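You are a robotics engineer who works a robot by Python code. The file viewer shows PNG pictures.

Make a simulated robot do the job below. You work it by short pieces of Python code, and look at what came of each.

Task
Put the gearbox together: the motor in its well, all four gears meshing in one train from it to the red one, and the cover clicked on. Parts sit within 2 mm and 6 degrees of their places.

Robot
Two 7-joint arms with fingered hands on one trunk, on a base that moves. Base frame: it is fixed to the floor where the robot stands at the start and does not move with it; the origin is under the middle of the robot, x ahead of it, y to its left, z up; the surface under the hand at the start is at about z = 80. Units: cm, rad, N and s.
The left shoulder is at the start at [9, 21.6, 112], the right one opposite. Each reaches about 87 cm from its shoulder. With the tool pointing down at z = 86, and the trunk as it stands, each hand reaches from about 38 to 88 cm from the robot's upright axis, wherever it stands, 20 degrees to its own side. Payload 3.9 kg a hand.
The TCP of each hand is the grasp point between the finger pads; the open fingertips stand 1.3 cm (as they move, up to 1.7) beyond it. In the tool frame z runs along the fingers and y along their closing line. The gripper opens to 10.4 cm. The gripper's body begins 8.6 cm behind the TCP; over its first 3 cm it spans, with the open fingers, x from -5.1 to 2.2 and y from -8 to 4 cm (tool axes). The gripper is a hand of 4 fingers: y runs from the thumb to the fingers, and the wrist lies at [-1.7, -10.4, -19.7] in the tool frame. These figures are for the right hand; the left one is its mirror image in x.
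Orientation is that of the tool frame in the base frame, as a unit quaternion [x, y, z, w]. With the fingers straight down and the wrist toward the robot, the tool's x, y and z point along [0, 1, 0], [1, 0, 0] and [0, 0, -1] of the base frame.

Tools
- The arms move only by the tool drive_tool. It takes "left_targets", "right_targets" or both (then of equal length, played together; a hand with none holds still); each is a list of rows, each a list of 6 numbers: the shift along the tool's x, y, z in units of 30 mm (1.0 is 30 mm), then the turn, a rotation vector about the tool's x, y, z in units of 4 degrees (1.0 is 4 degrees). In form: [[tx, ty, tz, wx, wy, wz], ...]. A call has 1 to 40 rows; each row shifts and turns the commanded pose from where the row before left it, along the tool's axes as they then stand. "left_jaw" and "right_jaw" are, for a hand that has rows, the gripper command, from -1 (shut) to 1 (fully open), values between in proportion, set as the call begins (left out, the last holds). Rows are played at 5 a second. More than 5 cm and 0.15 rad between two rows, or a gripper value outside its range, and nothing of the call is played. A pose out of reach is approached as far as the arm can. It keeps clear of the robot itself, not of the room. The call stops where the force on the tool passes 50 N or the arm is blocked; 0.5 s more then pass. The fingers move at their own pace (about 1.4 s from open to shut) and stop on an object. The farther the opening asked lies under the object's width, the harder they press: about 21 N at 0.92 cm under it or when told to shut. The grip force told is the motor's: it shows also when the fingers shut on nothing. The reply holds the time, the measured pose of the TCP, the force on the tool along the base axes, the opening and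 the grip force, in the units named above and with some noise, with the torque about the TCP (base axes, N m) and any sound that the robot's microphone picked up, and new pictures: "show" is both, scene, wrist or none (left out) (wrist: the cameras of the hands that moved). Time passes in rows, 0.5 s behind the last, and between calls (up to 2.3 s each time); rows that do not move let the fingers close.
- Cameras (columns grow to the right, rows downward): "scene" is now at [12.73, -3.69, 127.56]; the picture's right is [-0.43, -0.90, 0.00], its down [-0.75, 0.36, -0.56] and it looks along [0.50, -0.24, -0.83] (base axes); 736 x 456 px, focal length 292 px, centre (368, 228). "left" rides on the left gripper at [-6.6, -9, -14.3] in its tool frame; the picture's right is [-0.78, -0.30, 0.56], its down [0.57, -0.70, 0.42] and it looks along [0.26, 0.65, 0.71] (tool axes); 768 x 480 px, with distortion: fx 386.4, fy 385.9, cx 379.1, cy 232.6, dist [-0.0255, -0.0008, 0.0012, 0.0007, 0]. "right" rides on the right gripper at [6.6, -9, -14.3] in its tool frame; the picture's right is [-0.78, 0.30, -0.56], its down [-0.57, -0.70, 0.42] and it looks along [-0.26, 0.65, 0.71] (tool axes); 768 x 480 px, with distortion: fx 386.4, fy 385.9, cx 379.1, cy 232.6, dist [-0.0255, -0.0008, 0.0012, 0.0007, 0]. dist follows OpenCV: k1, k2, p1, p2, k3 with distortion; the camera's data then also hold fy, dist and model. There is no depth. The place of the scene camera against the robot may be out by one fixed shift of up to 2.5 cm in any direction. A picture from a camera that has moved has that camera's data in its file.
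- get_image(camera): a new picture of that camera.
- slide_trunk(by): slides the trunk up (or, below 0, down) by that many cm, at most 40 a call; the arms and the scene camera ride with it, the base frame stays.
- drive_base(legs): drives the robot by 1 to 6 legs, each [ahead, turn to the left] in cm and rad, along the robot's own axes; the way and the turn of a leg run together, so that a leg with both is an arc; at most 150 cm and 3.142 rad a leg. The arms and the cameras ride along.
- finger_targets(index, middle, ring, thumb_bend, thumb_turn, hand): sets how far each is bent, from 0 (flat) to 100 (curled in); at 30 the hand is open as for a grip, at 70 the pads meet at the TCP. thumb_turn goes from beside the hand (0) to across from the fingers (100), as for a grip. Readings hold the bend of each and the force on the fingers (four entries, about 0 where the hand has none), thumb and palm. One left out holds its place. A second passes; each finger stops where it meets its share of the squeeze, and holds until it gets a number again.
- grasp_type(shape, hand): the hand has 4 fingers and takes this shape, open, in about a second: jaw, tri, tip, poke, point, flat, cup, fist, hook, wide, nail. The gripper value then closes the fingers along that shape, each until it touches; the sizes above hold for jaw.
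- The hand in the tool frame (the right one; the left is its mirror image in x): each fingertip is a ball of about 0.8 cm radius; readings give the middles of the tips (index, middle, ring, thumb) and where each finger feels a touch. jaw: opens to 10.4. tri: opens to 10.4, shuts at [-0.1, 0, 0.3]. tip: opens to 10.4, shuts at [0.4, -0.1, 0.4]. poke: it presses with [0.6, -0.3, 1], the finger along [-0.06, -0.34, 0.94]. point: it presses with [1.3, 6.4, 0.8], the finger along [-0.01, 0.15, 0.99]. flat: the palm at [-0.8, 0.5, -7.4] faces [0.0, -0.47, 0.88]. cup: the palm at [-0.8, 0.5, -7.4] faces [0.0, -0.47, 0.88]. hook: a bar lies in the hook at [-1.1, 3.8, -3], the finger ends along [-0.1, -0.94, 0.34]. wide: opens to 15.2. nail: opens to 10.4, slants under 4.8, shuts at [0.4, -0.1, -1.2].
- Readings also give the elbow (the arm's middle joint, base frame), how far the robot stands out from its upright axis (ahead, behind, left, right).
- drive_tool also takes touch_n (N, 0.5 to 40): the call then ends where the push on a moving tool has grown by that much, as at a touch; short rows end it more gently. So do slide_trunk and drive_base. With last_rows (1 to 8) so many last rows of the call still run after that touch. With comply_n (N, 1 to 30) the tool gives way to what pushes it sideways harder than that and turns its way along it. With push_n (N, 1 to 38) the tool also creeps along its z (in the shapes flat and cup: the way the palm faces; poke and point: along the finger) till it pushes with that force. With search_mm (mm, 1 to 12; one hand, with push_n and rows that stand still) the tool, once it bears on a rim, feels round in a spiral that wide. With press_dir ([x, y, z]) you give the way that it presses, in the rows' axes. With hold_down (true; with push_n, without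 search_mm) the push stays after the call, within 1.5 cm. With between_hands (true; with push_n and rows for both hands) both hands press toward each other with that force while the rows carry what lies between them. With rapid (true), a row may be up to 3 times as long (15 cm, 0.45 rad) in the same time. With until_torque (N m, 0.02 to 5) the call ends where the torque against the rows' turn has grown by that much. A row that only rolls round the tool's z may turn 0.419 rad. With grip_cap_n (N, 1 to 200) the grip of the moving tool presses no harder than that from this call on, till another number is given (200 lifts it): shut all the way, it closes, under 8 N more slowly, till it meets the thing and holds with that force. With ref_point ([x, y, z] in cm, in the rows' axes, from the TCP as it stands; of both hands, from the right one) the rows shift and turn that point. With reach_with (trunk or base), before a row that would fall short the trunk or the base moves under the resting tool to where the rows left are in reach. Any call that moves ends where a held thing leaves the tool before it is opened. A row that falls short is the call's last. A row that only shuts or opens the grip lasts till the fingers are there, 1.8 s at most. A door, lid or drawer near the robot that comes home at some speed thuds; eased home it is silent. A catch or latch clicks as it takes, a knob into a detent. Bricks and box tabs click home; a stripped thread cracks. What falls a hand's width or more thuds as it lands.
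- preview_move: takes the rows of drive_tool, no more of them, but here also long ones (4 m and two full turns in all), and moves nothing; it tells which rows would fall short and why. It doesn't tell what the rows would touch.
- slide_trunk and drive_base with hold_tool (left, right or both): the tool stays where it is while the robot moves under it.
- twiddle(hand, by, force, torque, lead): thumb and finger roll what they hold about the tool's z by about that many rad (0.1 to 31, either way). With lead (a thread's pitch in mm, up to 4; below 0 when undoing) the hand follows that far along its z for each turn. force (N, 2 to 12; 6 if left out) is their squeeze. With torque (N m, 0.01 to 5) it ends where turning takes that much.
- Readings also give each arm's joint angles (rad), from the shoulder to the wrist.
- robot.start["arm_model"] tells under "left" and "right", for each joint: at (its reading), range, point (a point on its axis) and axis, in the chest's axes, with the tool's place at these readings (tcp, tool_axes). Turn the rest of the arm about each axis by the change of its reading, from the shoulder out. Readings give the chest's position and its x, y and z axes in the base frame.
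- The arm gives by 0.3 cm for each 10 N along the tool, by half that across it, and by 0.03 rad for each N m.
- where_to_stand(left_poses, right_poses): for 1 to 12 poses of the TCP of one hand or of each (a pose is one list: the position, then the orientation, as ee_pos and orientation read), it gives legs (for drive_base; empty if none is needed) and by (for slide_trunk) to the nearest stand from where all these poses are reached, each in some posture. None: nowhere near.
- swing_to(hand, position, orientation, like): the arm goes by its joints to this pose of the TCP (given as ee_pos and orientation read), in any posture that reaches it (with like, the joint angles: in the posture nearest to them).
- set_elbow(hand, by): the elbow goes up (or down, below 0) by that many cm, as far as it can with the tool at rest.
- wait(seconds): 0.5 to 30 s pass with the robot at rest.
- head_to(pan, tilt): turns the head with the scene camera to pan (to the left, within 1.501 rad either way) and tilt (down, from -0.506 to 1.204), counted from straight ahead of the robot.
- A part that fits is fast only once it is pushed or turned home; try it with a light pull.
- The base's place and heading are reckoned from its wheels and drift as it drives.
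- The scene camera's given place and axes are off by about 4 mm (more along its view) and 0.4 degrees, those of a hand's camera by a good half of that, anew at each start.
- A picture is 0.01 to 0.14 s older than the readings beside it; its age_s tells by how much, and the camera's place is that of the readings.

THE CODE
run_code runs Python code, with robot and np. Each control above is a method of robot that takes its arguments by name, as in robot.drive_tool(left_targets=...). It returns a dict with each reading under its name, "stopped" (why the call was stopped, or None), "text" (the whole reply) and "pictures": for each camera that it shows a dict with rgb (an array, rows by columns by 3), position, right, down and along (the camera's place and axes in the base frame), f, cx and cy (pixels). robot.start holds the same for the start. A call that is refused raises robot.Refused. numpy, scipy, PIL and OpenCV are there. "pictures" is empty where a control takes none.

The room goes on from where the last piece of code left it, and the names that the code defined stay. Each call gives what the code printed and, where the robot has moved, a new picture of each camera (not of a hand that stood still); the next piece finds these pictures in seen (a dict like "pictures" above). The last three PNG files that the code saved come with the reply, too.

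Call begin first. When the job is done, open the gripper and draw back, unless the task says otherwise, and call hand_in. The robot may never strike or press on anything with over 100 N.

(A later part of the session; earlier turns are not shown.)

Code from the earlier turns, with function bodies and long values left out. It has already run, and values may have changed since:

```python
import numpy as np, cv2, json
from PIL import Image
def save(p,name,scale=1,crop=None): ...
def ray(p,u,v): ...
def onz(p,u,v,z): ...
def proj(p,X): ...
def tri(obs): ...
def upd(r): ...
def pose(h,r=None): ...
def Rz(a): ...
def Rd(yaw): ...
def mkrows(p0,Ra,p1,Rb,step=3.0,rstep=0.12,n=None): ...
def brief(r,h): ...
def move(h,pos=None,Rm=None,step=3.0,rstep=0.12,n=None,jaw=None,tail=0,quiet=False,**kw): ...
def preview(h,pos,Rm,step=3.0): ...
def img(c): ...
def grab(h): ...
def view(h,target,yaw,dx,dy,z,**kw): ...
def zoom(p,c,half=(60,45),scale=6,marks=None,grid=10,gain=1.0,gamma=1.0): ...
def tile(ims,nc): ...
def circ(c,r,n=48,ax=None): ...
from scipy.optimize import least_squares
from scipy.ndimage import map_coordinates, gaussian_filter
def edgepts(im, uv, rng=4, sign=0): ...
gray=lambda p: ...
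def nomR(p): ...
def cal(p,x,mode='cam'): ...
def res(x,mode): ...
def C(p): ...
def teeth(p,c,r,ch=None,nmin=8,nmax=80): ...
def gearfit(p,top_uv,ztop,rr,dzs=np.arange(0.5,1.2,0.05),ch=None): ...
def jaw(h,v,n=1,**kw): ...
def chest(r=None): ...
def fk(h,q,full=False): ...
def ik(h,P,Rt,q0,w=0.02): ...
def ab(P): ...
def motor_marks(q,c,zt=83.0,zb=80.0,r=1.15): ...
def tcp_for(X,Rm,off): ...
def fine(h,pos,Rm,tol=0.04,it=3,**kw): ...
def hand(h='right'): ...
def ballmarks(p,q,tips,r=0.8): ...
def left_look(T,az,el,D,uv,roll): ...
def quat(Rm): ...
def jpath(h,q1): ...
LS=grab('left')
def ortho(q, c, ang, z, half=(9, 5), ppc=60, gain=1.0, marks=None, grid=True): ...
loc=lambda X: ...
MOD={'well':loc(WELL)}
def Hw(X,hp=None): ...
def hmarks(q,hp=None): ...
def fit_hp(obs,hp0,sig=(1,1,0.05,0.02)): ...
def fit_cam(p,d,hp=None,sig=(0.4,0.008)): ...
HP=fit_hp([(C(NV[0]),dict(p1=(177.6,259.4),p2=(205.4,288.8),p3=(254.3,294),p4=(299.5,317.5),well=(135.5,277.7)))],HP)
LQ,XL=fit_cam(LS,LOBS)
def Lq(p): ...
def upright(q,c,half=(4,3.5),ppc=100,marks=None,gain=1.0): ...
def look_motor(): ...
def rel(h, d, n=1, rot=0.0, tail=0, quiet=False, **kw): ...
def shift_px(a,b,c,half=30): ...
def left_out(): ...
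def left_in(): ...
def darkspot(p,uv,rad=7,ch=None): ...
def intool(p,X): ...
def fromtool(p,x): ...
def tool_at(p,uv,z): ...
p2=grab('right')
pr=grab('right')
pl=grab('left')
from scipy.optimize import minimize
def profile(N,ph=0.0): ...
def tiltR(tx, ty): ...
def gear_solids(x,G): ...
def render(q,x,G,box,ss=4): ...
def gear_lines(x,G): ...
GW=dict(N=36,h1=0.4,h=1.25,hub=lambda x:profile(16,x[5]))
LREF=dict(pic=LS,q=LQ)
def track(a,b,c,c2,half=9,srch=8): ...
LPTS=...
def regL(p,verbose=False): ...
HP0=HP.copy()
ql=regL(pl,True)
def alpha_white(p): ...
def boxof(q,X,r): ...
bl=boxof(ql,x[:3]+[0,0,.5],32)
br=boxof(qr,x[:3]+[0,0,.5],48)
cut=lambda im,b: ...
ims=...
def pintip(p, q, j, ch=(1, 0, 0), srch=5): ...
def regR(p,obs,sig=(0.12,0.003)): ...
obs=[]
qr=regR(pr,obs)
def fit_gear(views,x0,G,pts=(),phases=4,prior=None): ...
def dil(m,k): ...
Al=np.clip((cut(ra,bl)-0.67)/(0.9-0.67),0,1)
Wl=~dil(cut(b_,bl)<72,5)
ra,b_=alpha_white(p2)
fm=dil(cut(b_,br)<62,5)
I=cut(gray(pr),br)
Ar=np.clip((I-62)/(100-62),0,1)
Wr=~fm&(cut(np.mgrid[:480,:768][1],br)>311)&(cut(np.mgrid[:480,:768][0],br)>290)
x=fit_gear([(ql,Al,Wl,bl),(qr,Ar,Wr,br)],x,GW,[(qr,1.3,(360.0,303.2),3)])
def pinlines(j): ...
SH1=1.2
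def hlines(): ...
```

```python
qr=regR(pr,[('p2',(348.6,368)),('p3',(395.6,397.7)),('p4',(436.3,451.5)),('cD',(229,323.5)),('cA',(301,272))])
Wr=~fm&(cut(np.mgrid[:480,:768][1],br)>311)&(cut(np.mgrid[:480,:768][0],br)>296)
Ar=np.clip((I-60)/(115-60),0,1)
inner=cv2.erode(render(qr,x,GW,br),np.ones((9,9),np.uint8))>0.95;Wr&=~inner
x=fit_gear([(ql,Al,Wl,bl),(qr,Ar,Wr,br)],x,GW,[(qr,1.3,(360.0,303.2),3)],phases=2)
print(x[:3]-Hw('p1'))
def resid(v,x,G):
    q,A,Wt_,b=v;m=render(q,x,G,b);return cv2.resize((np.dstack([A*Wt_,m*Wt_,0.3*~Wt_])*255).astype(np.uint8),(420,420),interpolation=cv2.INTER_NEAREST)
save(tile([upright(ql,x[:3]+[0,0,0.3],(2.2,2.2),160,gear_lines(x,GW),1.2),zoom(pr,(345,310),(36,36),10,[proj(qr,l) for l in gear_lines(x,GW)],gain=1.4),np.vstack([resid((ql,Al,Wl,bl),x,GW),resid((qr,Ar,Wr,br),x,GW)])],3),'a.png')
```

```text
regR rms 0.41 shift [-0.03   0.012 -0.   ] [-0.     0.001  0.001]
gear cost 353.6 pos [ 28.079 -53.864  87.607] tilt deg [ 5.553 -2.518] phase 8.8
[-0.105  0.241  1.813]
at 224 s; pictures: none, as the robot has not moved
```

View /workdir/runs/start0/a.png

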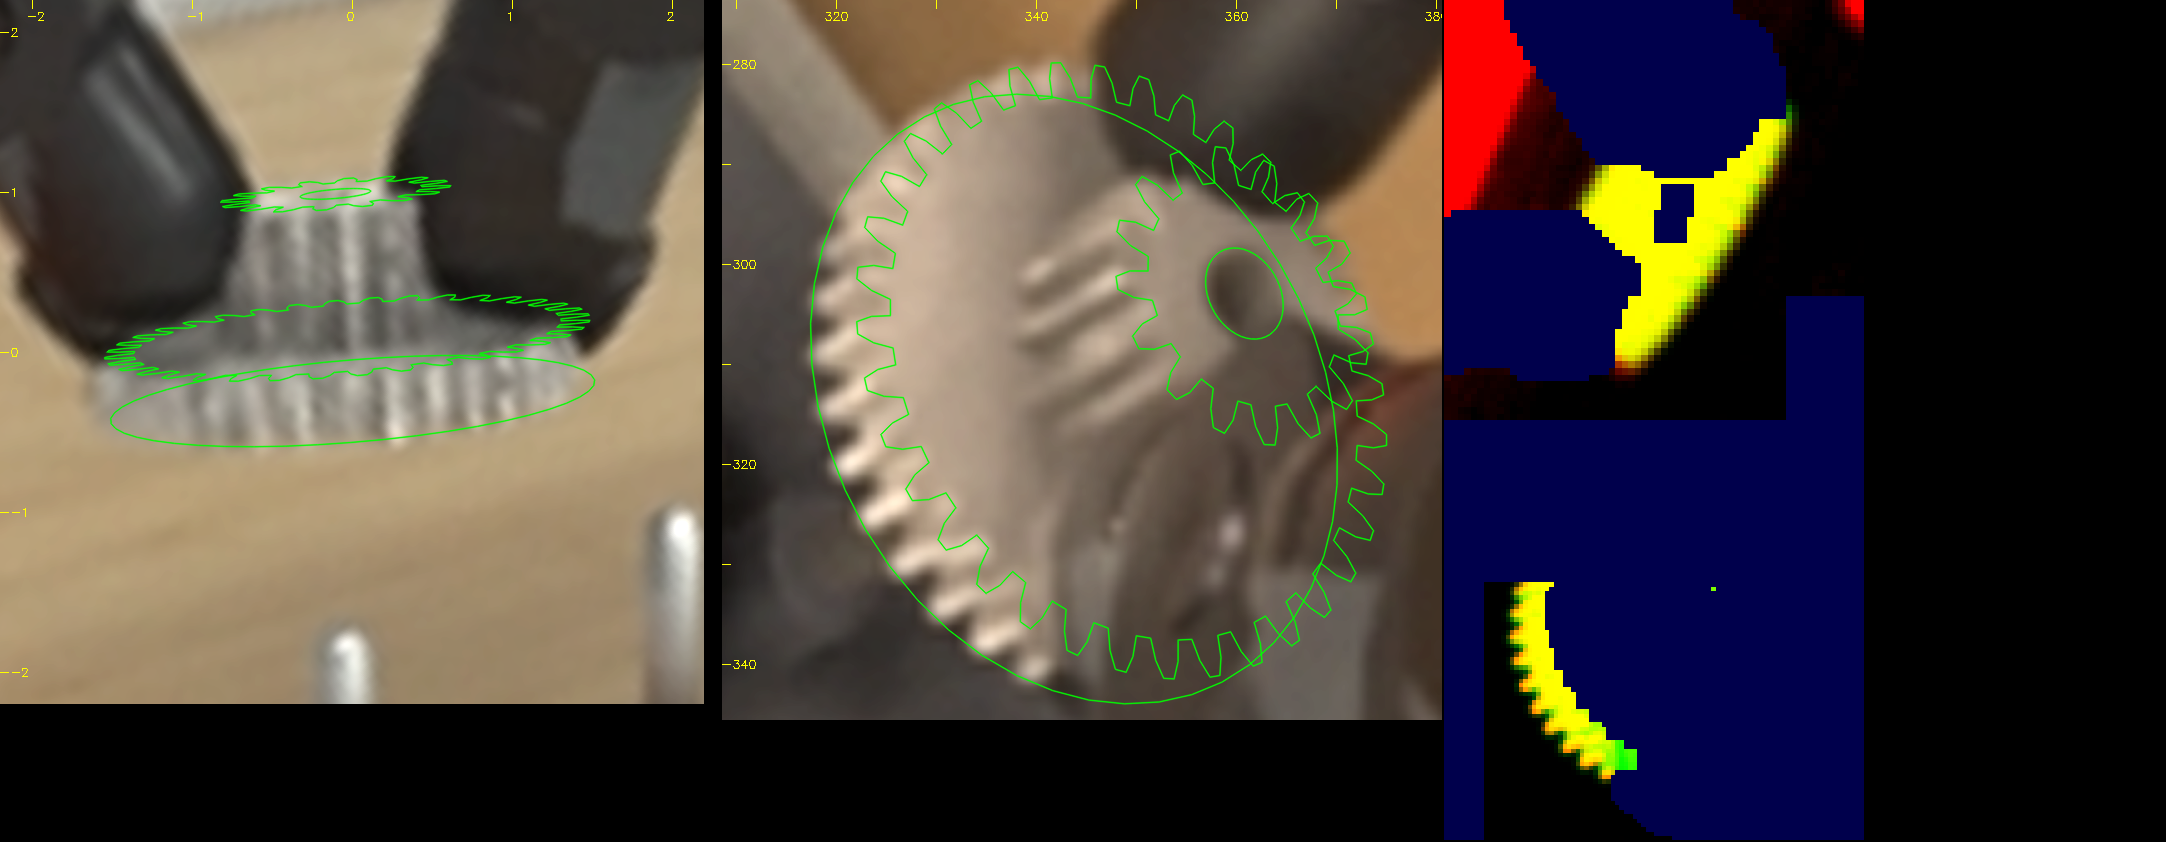

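```python
def fit_gear(views,x0,G,pts=(),phases=2,tsig=0.15,t0=(0,0)):
    def f(x):
        out=[(render(q,x,G,b,6)-A)[Wt_] for q,A,Wt_,b in views]
        for q,dz,uv,w in pts: out.append(w*(proj(q,x[:3]+tiltR(x[3],x[4])[:,2]*dz)-np.array(uv)))
        out.append((x[3:5]-np.array(t0))/tsig*0.5)
        return np.concatenate(out)
    st=np.array([.02,.02,.02,.012,.012,.008])
    def J(x): return np.stack([(f(x+d)-f(x-d))/(2*d.sum()) for d in np.diag(st)],1)
    best=None
    for k in range(phases):
        xs=np.array(x0,float);xs[5]+=k*2*np.pi/G['N']/phases
        so=least_squares(f,xs,J,loss='soft_l1',f_scale=0.3,x_scale=st,max_nfev=14)
        if best is None or so.cost<best.cost: best=so
    x=best.x;print('gear cost',round(best.cost,1),'pos',x[:3],'tilt deg',np.degrees(x[3:5]),'phase',np.degrees(x[5]).round(1));return x
def band(q,x,G,b,k=9):
    m=render(q,x,G,b)>0.5;return dil(m,k)&dil(~m,k)
def grids(b): 
    V,U=np.mgrid[b[1]:b[1]+b[3],b[0]:b[0]+b[2]];return U,V
ra,b_=alpha_white(pl);Wl=~dil(cut(b_,bl)<62,3)&band(ql,x,GW,bl,7)
U,V=grids(br);Wr=(V>296)&(U<339)&band(qr,x,GW,br,7)
views=[(ql,Al,Wl,bl),(qr,Ar,Wr,br)]
x=fit_gear(views,x,GW,[(qr,1.3,(360.2,303.4),1.5)],phases=3)
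print(x[:3]-Hw('p1'))
def show_fit(views,x,G,hw=2.2):
    (ql,_,_,_),(qr,_,_,_)=views
    save(tile([upright(ql,x[:3]+[0,0,0.3],(hw,hw),int(350/hw),gear_lines(x,G),1.2),zoom(qr,proj(qr,x[:3]+[0,0,.3]),(int(hw*18),int(hw*18)),700/(2*int(hw*18)),[proj(qr,l) for l in gear_lines(x,G)],gain=1.4)],2),'a.png')
    save(np.hstack([resid(v,x,G) for v in views]),'b.png')
show_fit(views,x,GW)
```

```text
gear cost 6.2 pos [ 28.123 -53.846  87.605] tilt deg [ 4.22  -3.007] phase 10.1
[-0.061  0.26   1.811]
at 224 s; pictures: a.png, b.png
```

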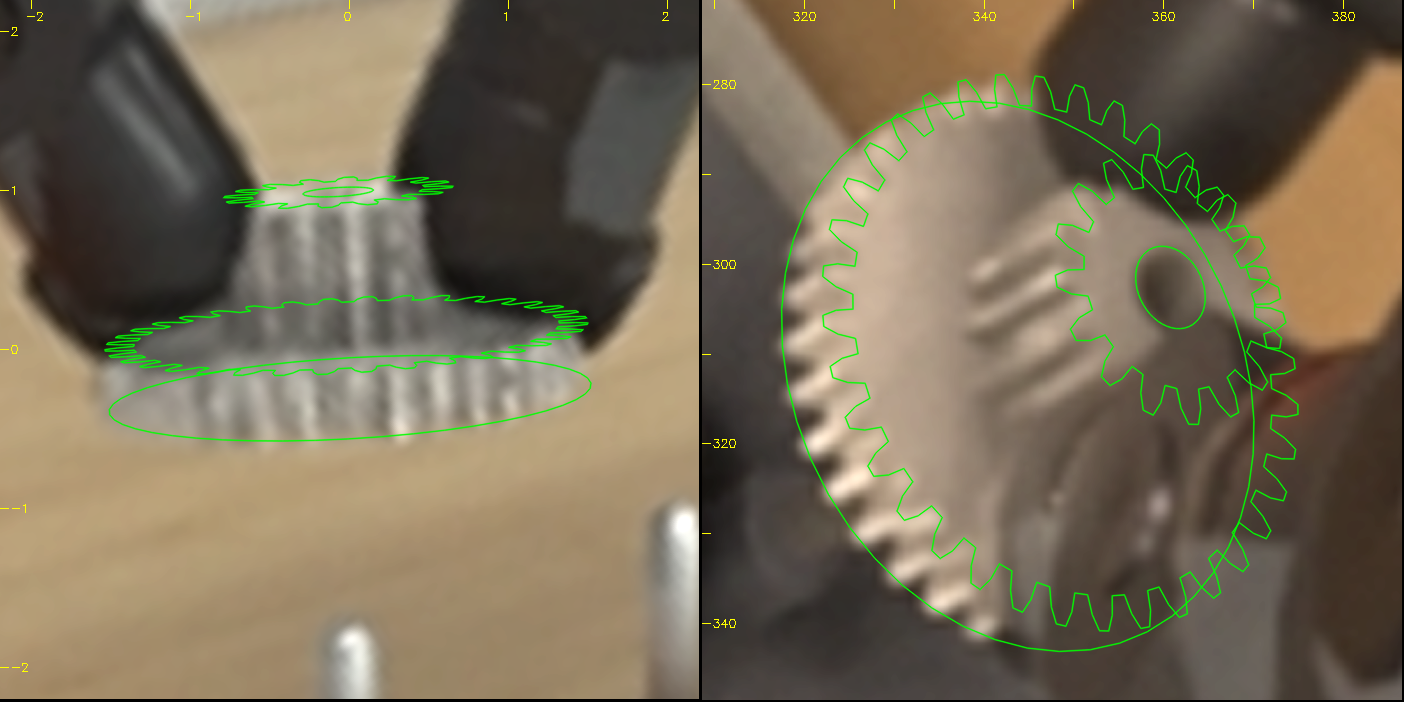

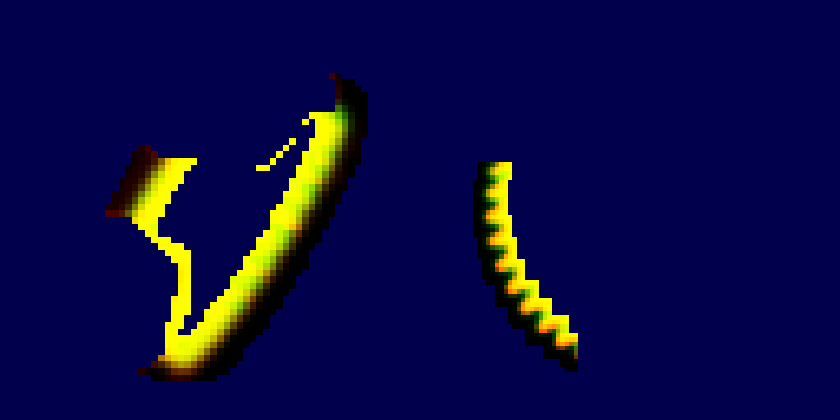

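```python
cm=onz(qr,292.6,313.8,HP[2]+1.68);print(cm,Hw('well'))
for dz in(0.05,0.1,0.15): print([teeth(qr,cm-[0,0,dz],r_,(1,0.5,-1),8,20) for r_ in(0.45,0.48,0.52)])
def mesh_err(cg,phg,Ng,cp,php,Np):
    th=np.degrees(np.arctan2(cp[1]-cg[1],cp[0]-cg[0]))
    e=((phg-th)/(360/Ng)+(php-th-180)/(360/Np))%1-0.5
    return e*360/Ng   # degrees by which the gear is turned too far (ccw)
php=teeth(qr,cm-[0,0,0.1],0.5,(1,0.5,-1),8,20)[2]
e=mesh_err(Hw('p1'),np.degrees(x[5]),36,cm,php,12);print(php,e)
def adjust(h,pivot,d,dR,n=None,tail=2,**kw):
    # turn the commanded pose by dR about pivot (base axes) and shift by d
    p,Ra=pose(h);p1=pivot+dR@(p-pivot)+np.array(d)
    r=upd(robot.drive_tool(**{h+'_targets':mkrows(p,Ra,p1,dR@Ra,0.6,0.04,n)+[[0.]*6]*tail},**kw));brief(r,h);return r
xg=x.copy();xg[0]+=0.03;xg[3:5]=np.radians([2.5,-3])
dR=Rz(np.radians(-e))@tiltR(xg[3],xg[4]).T
tgt=Hw('p1')+[0,0,0.27+0.35]
r=adjust('right',xg[:3],tgt-xg[:3],dR,touch_n=2)
pr2=grab('right');pl2=grab('left')
ql=regL(pl2)
x2=np.r_[tgt,0,0,x[5]-np.radians(e)]
save(tile([upright(ql,Hw('p1')+[0,0,0.5],(2.5,2.5),160,gear_lines(x2,GW)+pinlines(1),1.2),zoom(pr2,(350,365),(125,110),4,[proj(C(pr2),l) for l in hlines()+gear_lines(x2,GW)],gain=1.5)],2),'a.png')
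```

```text
[ 27.872 -52.246  84.901] [ 27.745 -52.216  83.221]
[(np.int64(11), 6.07, 11.4), (np.int64(11), 6.25, 11.6), (np.int64(12), 5.8, -6.3)]
[(np.int64(11), 6.84, 11.5), (np.int64(11), 7.07, 11.6), (np.int64(11), 5.93, 11.3)]
[(np.int64(11), 5.69, 11.6), (np.int64(11), 6.25, 11.6), (np.int64(11), 5.73, 11.4)]
11.5 -3.793671705509354
t=225.2 right pos=[ 28.18 -54.69  87.98] yaw=0.075 z=[ 0.044 -0.052 -0.998] F=[-0.3, 0.2, -0.2] w=0.83 g=5.4 stop=None
    ["right joints allow a turn about the tool's z of: [2.793, -3.142]"]
regL n 7 rms 0.09
at 225 s; pictures: scene, right
```

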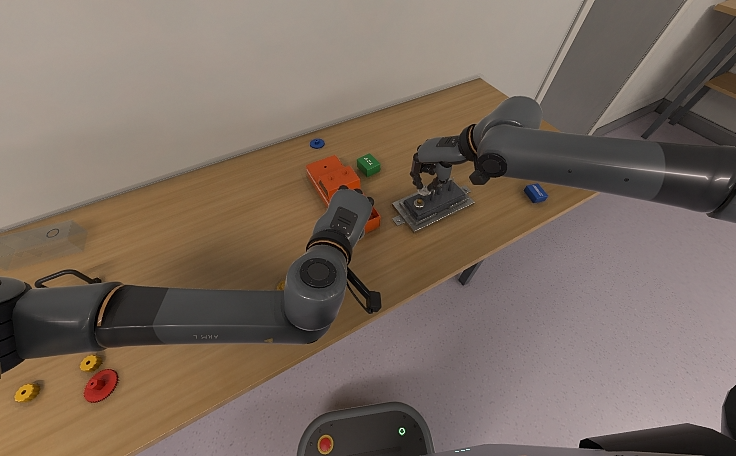

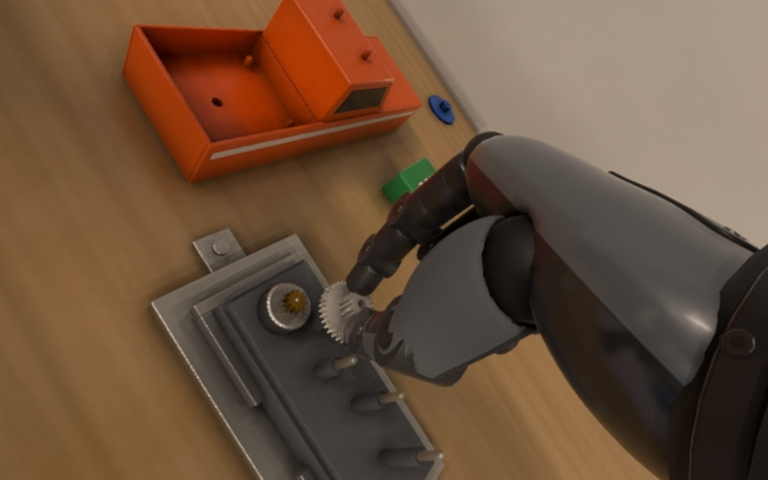

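```python
def save(p,name,scale=1,crop=None):
    im=p['rgb'] if isinstance(p,dict) else p
    if crop is not None:
        x0,y0,x1,y1=crop; im=im[y0:y1,x0:x1]
    scale=min(scale,1950/max(im.shape[:2]))
    if scale!=1: im=cv2.resize(im,None,fx=scale,fy=scale,interpolation=cv2.INTER_CUBIC if scale>1 else cv2.INTER_AREA)
    Image.fromarray(im).save(name)
def row(ims):
    h=max(i.shape[0] for i in ims);return np.hstack([np.pad(i,((0,h-i.shape[0]),(0,2),(0,0))) for i in ims])
def phase_fit(q,c,N,r,ch=(1,1,1),srch=0.15,arc=None,sign=1):
    im=q['rgb'].astype(float)@np.array(ch,float);a=np.linspace(0,2*np.pi,N*12,endpoint=False)
    m=np.ones(len(a),bool) if arc is None else ((np.degrees(a)-arc[0])%360<(arc[1]-arc[0]))
    best=(0,)
    for dx in np.arange(-srch,srch+.001,0.025):
        for dy in np.arange(-srch,srch+.001,0.025):
            uv=proj(q,c+[dx,dy,0]+np.stack([np.cos(a)*r,np.sin(a)*r,0*a],1));v=map_coordinates(im,[uv[:,1],uv[:,0]],order=1)
            v=v-gaussian_filter(v,8,mode='wrap');F=sign*np.mean((v*np.exp(-1j*N*a))[m])*2
            if abs(F)>best[0]: best=(abs(F),np.degrees(-np.angle(F)/N),c+[dx,dy,0])
    return best
cm0=Hw('well')+[0,0,1.62]
for q_ in(qr,C(pr2)): print(phase_fit(q_,cm0,12,0.49,(1,0.5,-1.5)))
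a,php,cm=phase_fit(C(pr2),cm0,12,0.49,(1,0.5,-1.5))
pp=np.c_[profile(12,np.radians(php)),np.zeros(72)]+cm
save(row([upright(ql,Hw('p1')+[0,0,0.5],(2.5,2.5),160,gear_lines(x2,GW)+pinlines(1),1.2),zoom(pr2,(340,350),(110,100),5,[proj(C(pr2),l) for l in hlines()+gear_lines(x2,GW)+[pp]],gain=1.5)]),'a.png')
```

```text
(np.float64(4.662108358567373), np.float64(-6.164829442137842), array([ 27.895, -52.266,  84.841]))
(np.float64(2.4111186821724906), np.float64(-6.560521557343366), array([ 27.895, -52.316,  84.841]))
at 225 s; pictures: a.png
```

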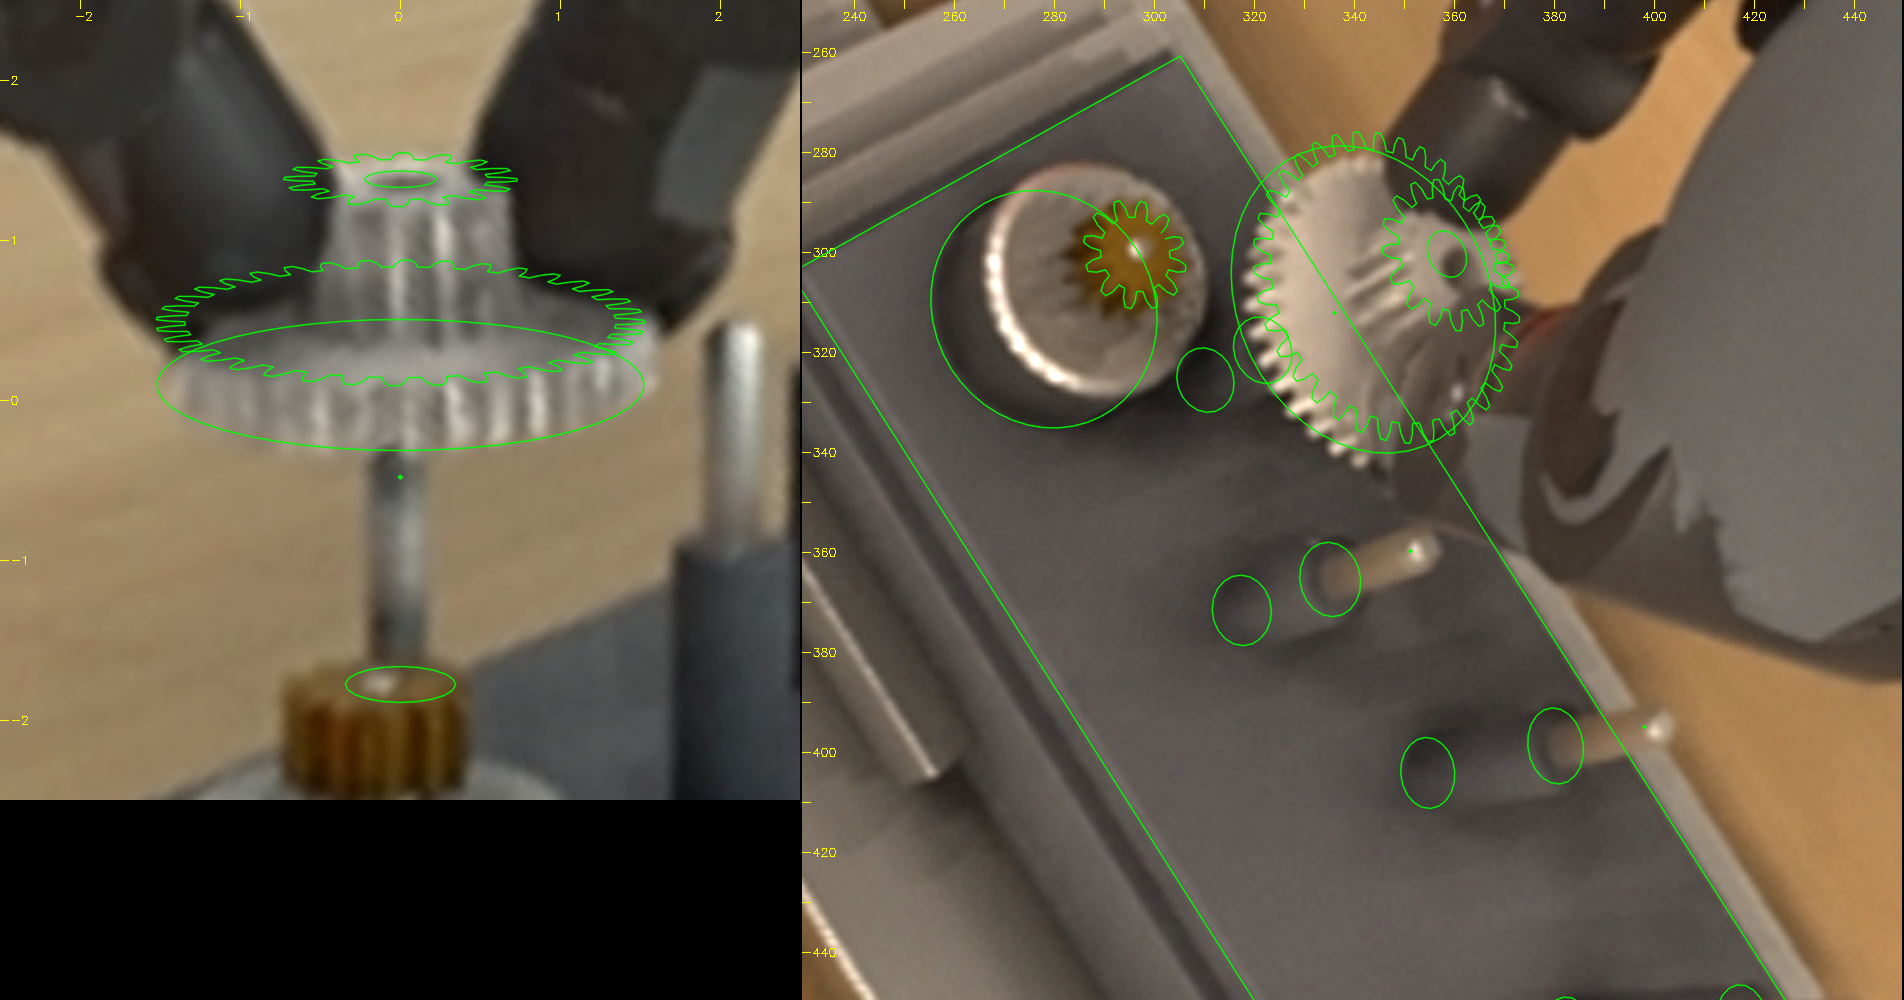

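```python
e=mesh_err(Hw('p1'),np.degrees(x2[5]),36,Hw('well'),-6.3,12);print(e)
dR=Rz(np.radians(-e))@tiltR(np.radians(1.5),0).T
r=adjust('right',tgt,[0.10,0.06,-0.15],dR,touch_n=2)
def look(j,G,xm=None,dz=0.0,hw=2.5):
    pr=grab('right');pl=grab('left');ql=regL(pl)
    L=gear_lines(xm,G) if xm is not None else []
    a=upright(ql,Hw('p%d'%j)+[0,0,dz],(hw,2.5),int(400/hw),L+pinlines(j),1.2)
    save(row([a,zoom(pr,(340,340),(110,90),5,[proj(C(pr),l) for l in hlines()+L],gain=1.5)]),'a.png')
    return pr,pl,ql
x2=np.r_[tgt-[0,0,.15],0,0,x2[5]-np.radians(e)]
pr,pl,ql=look(1,GW,x2,0.3)
```

```text
-0.7032604905347029
t=226.0 right pos=[ 28.36 -54.72  87.89] yaw=0.084 z=[ 0.073 -0.048 -0.996] F=[0.7, -0.4, 0.2] w=0.83 g=4.8 stop=None
    ["right joints allow a turn about the tool's z of: [2.793, -3.142]"]
regL n 7 rms 0.09
at 226 s; pictures: scene, a.png
```

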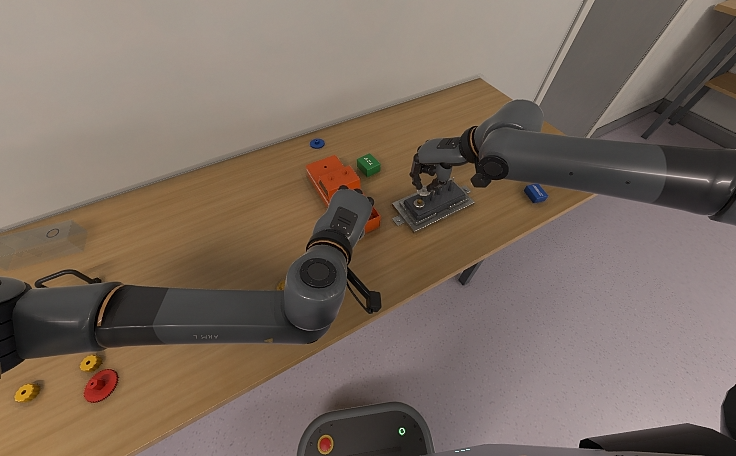

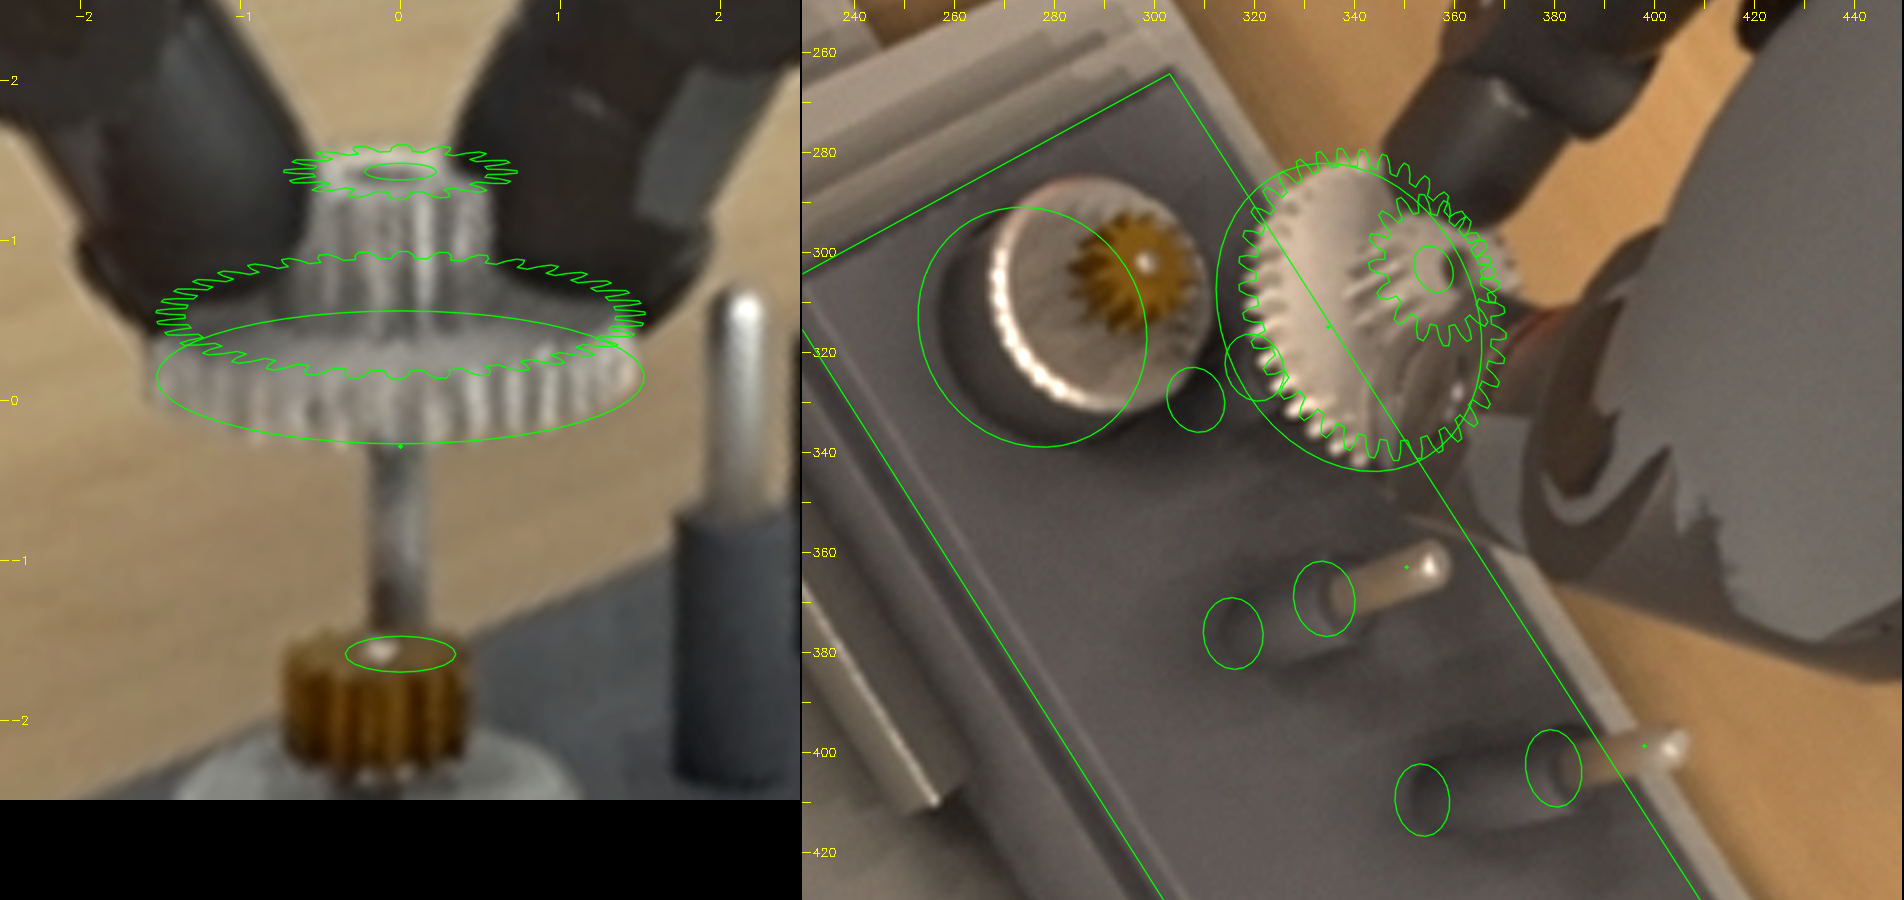

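```python
r=rel('right',[-0.03,0,-1.1],n=10,touch_n=2,tail=2);hand()
x2[2]-=1.1
pr,pl,ql=look(1,GW,x2,-0.3)
```

```text
t=228.6 right pos=[ 28.27 -54.47  86.65] yaw=0.084 z=[ 0.073 -0.048 -0.996] F=[-0.5, 0.5, 0.3] w=0.62 g=4.8 stop=None
    ["right joints allow a turn about the tool's z of: [2.793, -3.142]"]
  tips [[0.78, 1.11, 0.42], [-1.12, -0.32, -5.6], [-2.97, -0.54, -6.31], [0.01, -1.23, 0.36]] ff [5.6, 0.0, 0.0, 0.0, 5.4, 0.0] w 0.62 g 4.8 [('right_touch', [[0.72, 0.58, 0.43], None, None, [0.25, -0.54, 0.4]])]
regL n 7 rms 0.14
at 229 s; pictures: scene, right, a.png
```

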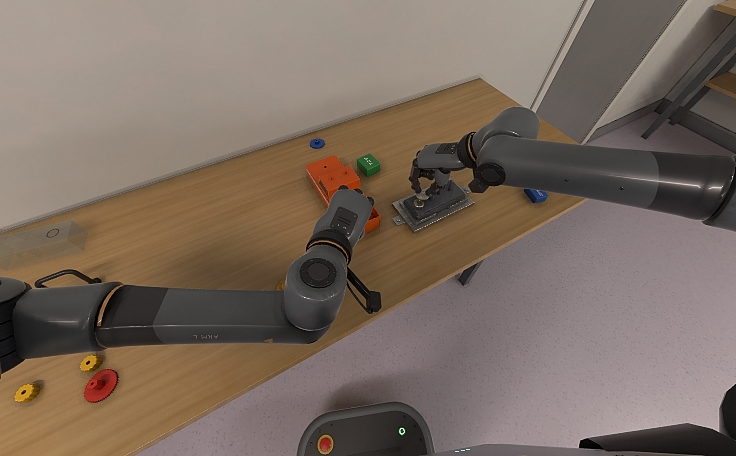

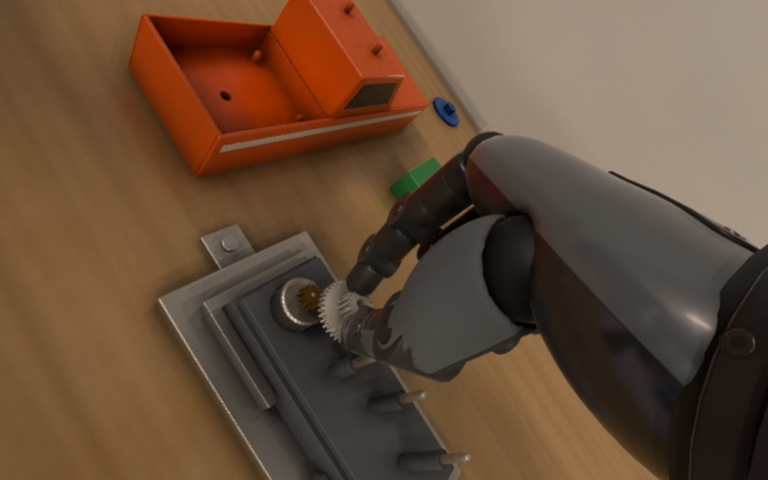

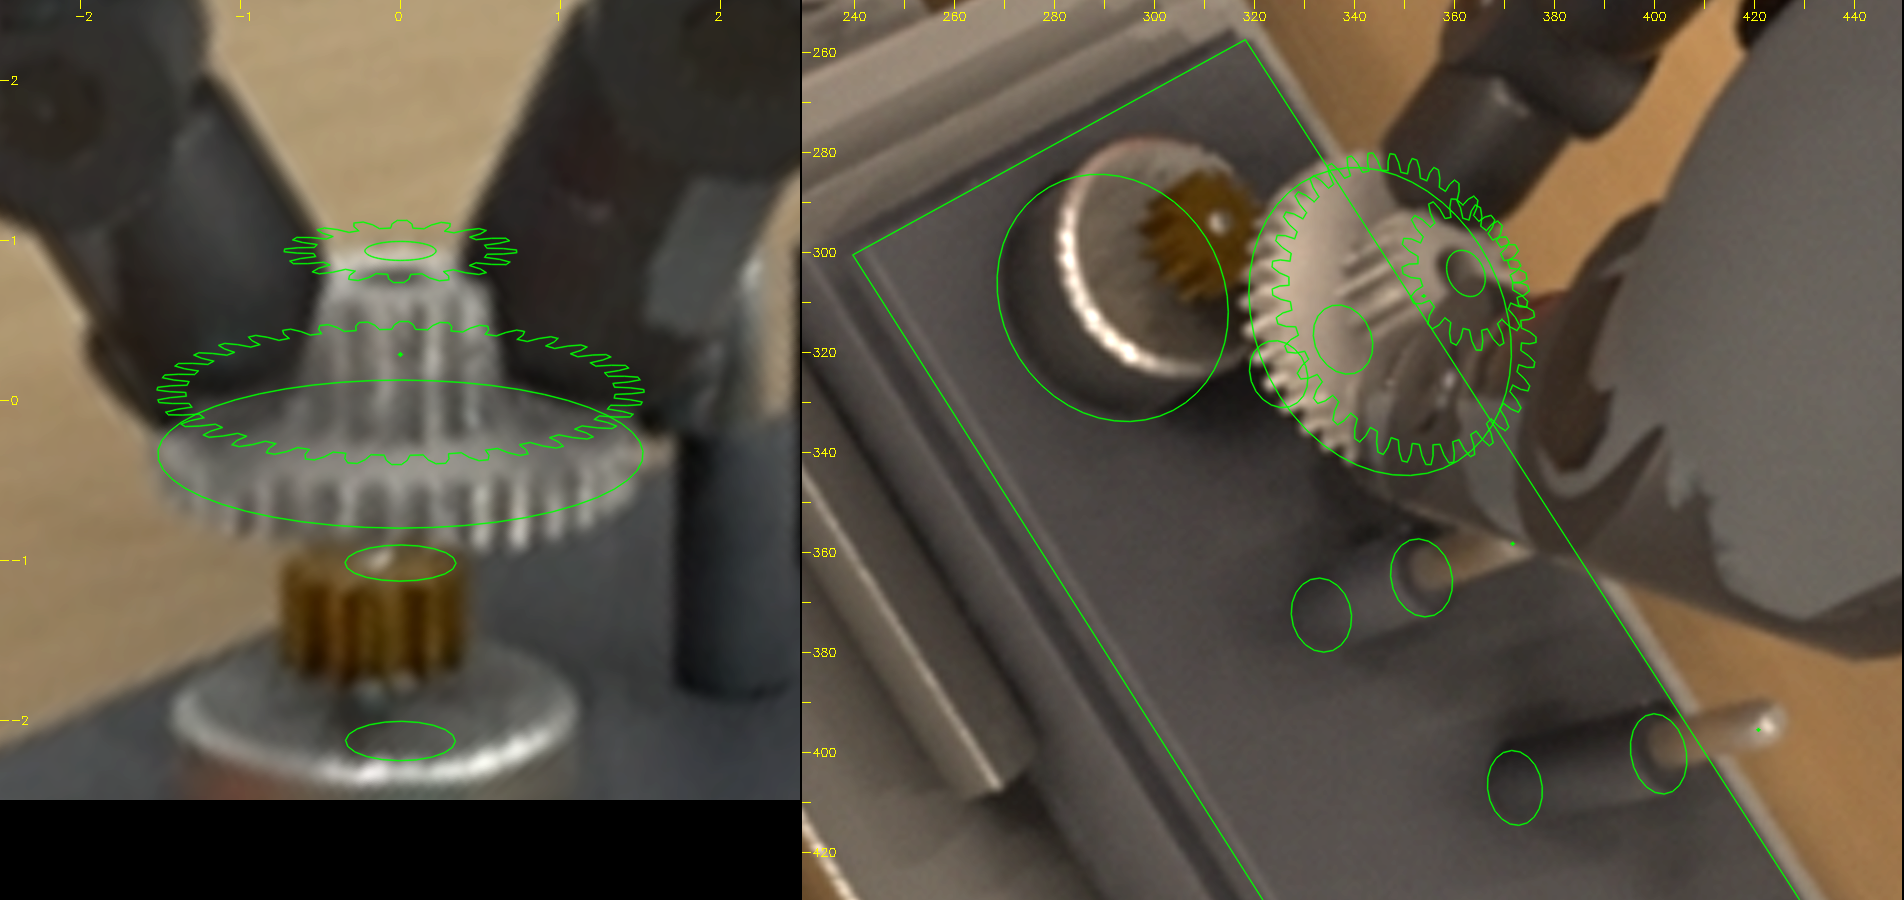

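```python
r=rel('right',[0,0,-0.8],n=9,touch_n=2.5,tail=2);hand()
x2=np.r_[Hw(MOD['p1']*[1,1,0]+[0,0,SH1]),0,0,x2[5]]
pr,pl,ql=look(1,GW,x2,-0.8)
```

```text
t=231.0 right pos=[ 28.23 -54.58  86.21] yaw=0.084 z=[ 0.073 -0.048 -0.996] F=[-0.2, 0.4, 1.2] w=0.62 g=4.9 stop=stopped in row 9 (right hand): the force on the tool changed by as much as was asked; the commanded pose now lies on the row's line, as far along as the tool got
    ["right joints allow a turn about the tool's z of: [2.793, -3.142]", "stopped in row 9 (right hand): the force on the tool changed by as much as was asked; the commanded pose now lies on the row's line, as far along as the tool got"]
  tips [[0.78, 1.11, 0.42], [-1.12, -0.32, -5.6], [-2.97, -0.54, -6.31], [0.01, -1.23, 0.36]] ff [5.8, 0.0, 0.0, 0.0, 5.9, 0.1] w 0.62 g 4.9 [('right_touch', [[0.68, 0.67, 0.5], None, None, [0.19, -0.64, 0.53]])]
regL n 7 rms 0.13
at 231 s; pictures: scene, right, a.png
```

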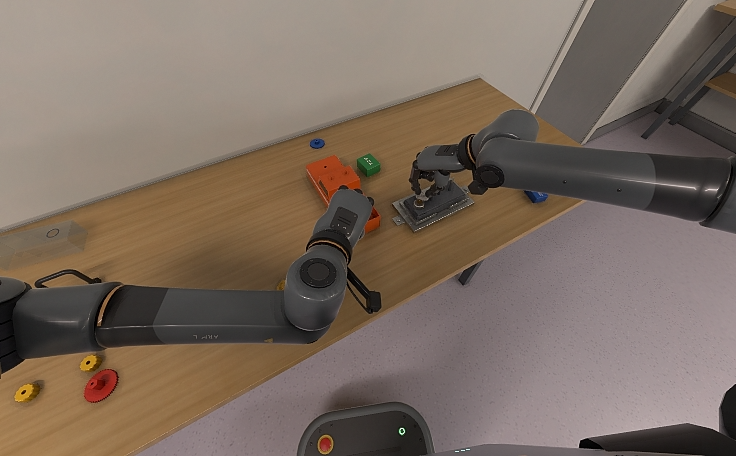

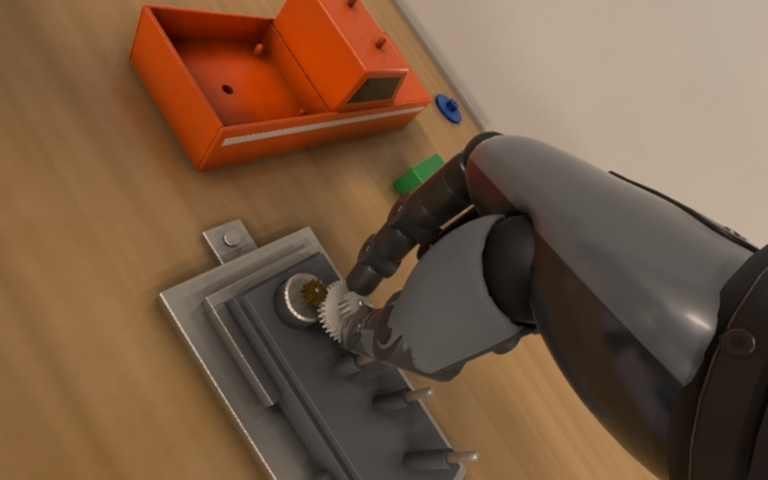

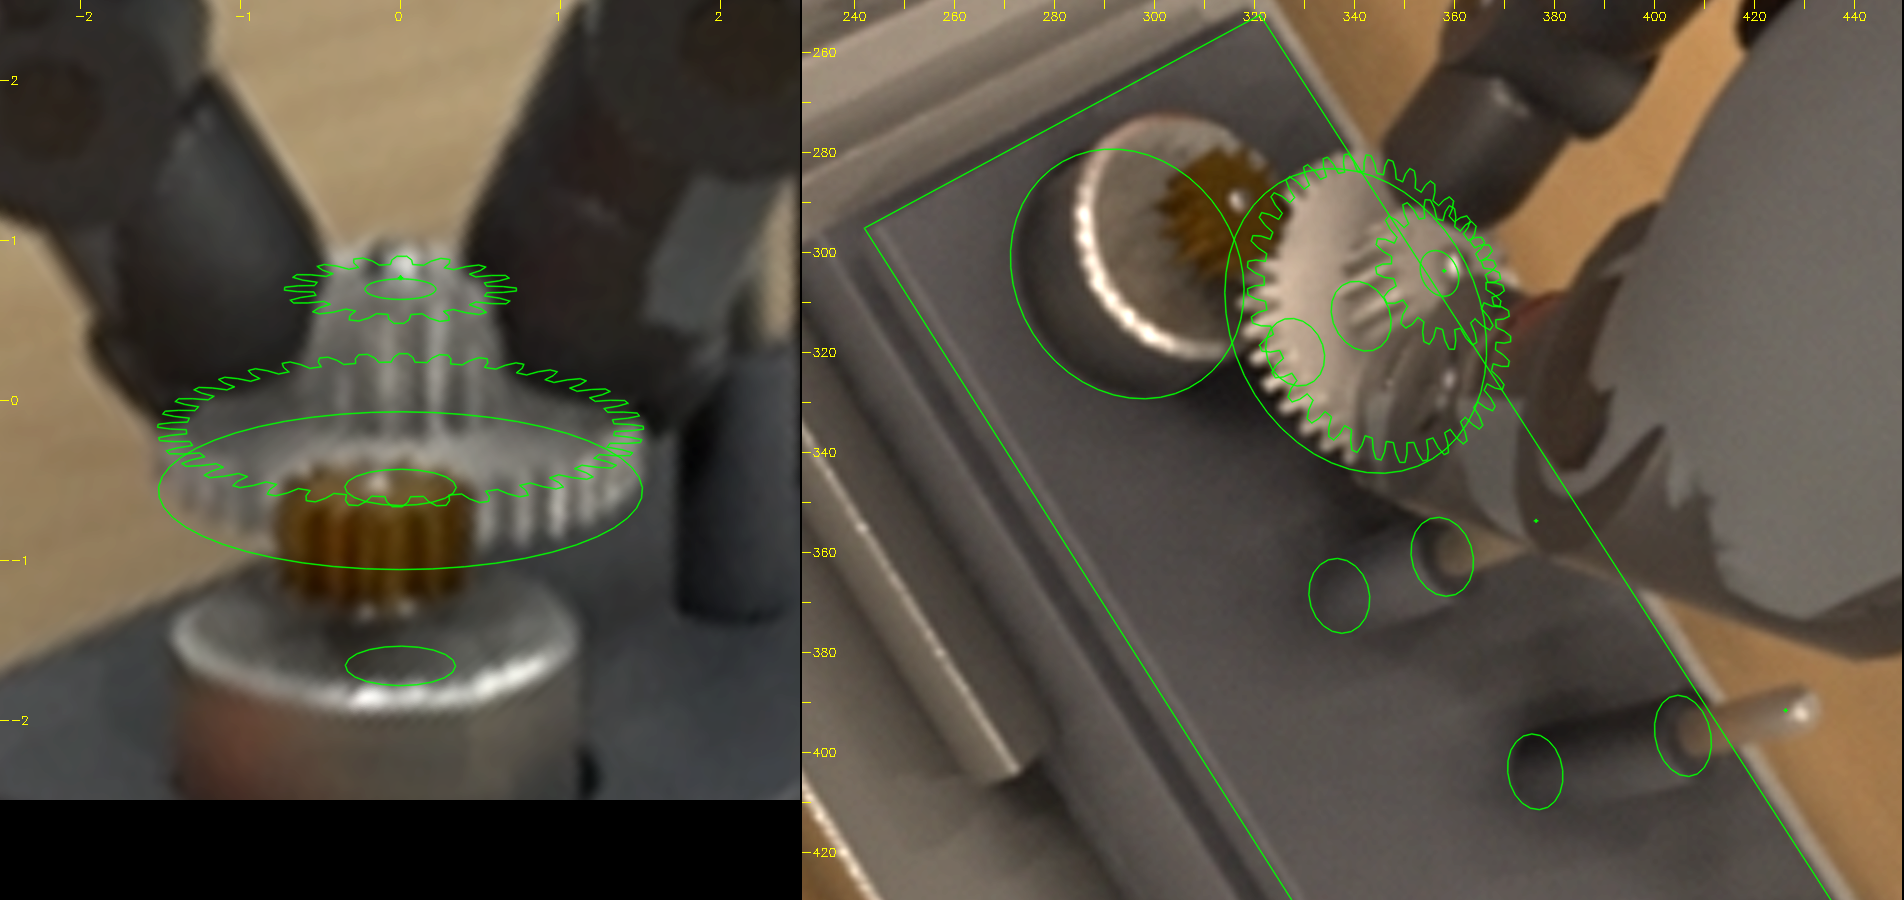

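```python
r=jaw('right',-0.635,2);brief(r,'right');hand()
r=rel('right',[0,0,4.5],n=5,tail=2)
pr,pl,ql=look(1,GW,x2,-0.8)
```

```text
t=232.7 right pos=[ 28.24 -54.58  86.17] yaw=0.084 z=[ 0.073 -0.048 -0.996] F=[-0.1, 1.3, -0.5] w=2.33 g=0.1 stop=None
    ["right joints allow a turn about the tool's z of: [2.793, -3.142]"]
  tips [[0.77, 1.65, 0.4], [-1.05, -0.43, -4.56], [-2.98, -0.7, -5.41], [0.08, -2.11, 0.29]] ff [0.1, 0.1, 0.0, 0.0, 0.9, 0.0] w 2.33 g 0.1 [('right_touch', [None, None, None, [-0.64, -2.09, 0.85]])]
t=234.3 right pos=[ 28.15 -54.46  90.64] yaw=0.084 z=[ 0.073 -0.048 -0.996] F=[0.1, -0.3, -0.4] w=1.99 g=0.0 stop=None
    ["right joints allow a turn about the tool's z of: [2.793, -3.142]"]
regL n 10 rms 0.11
at 234 s; pictures: scene, right, a.png
```

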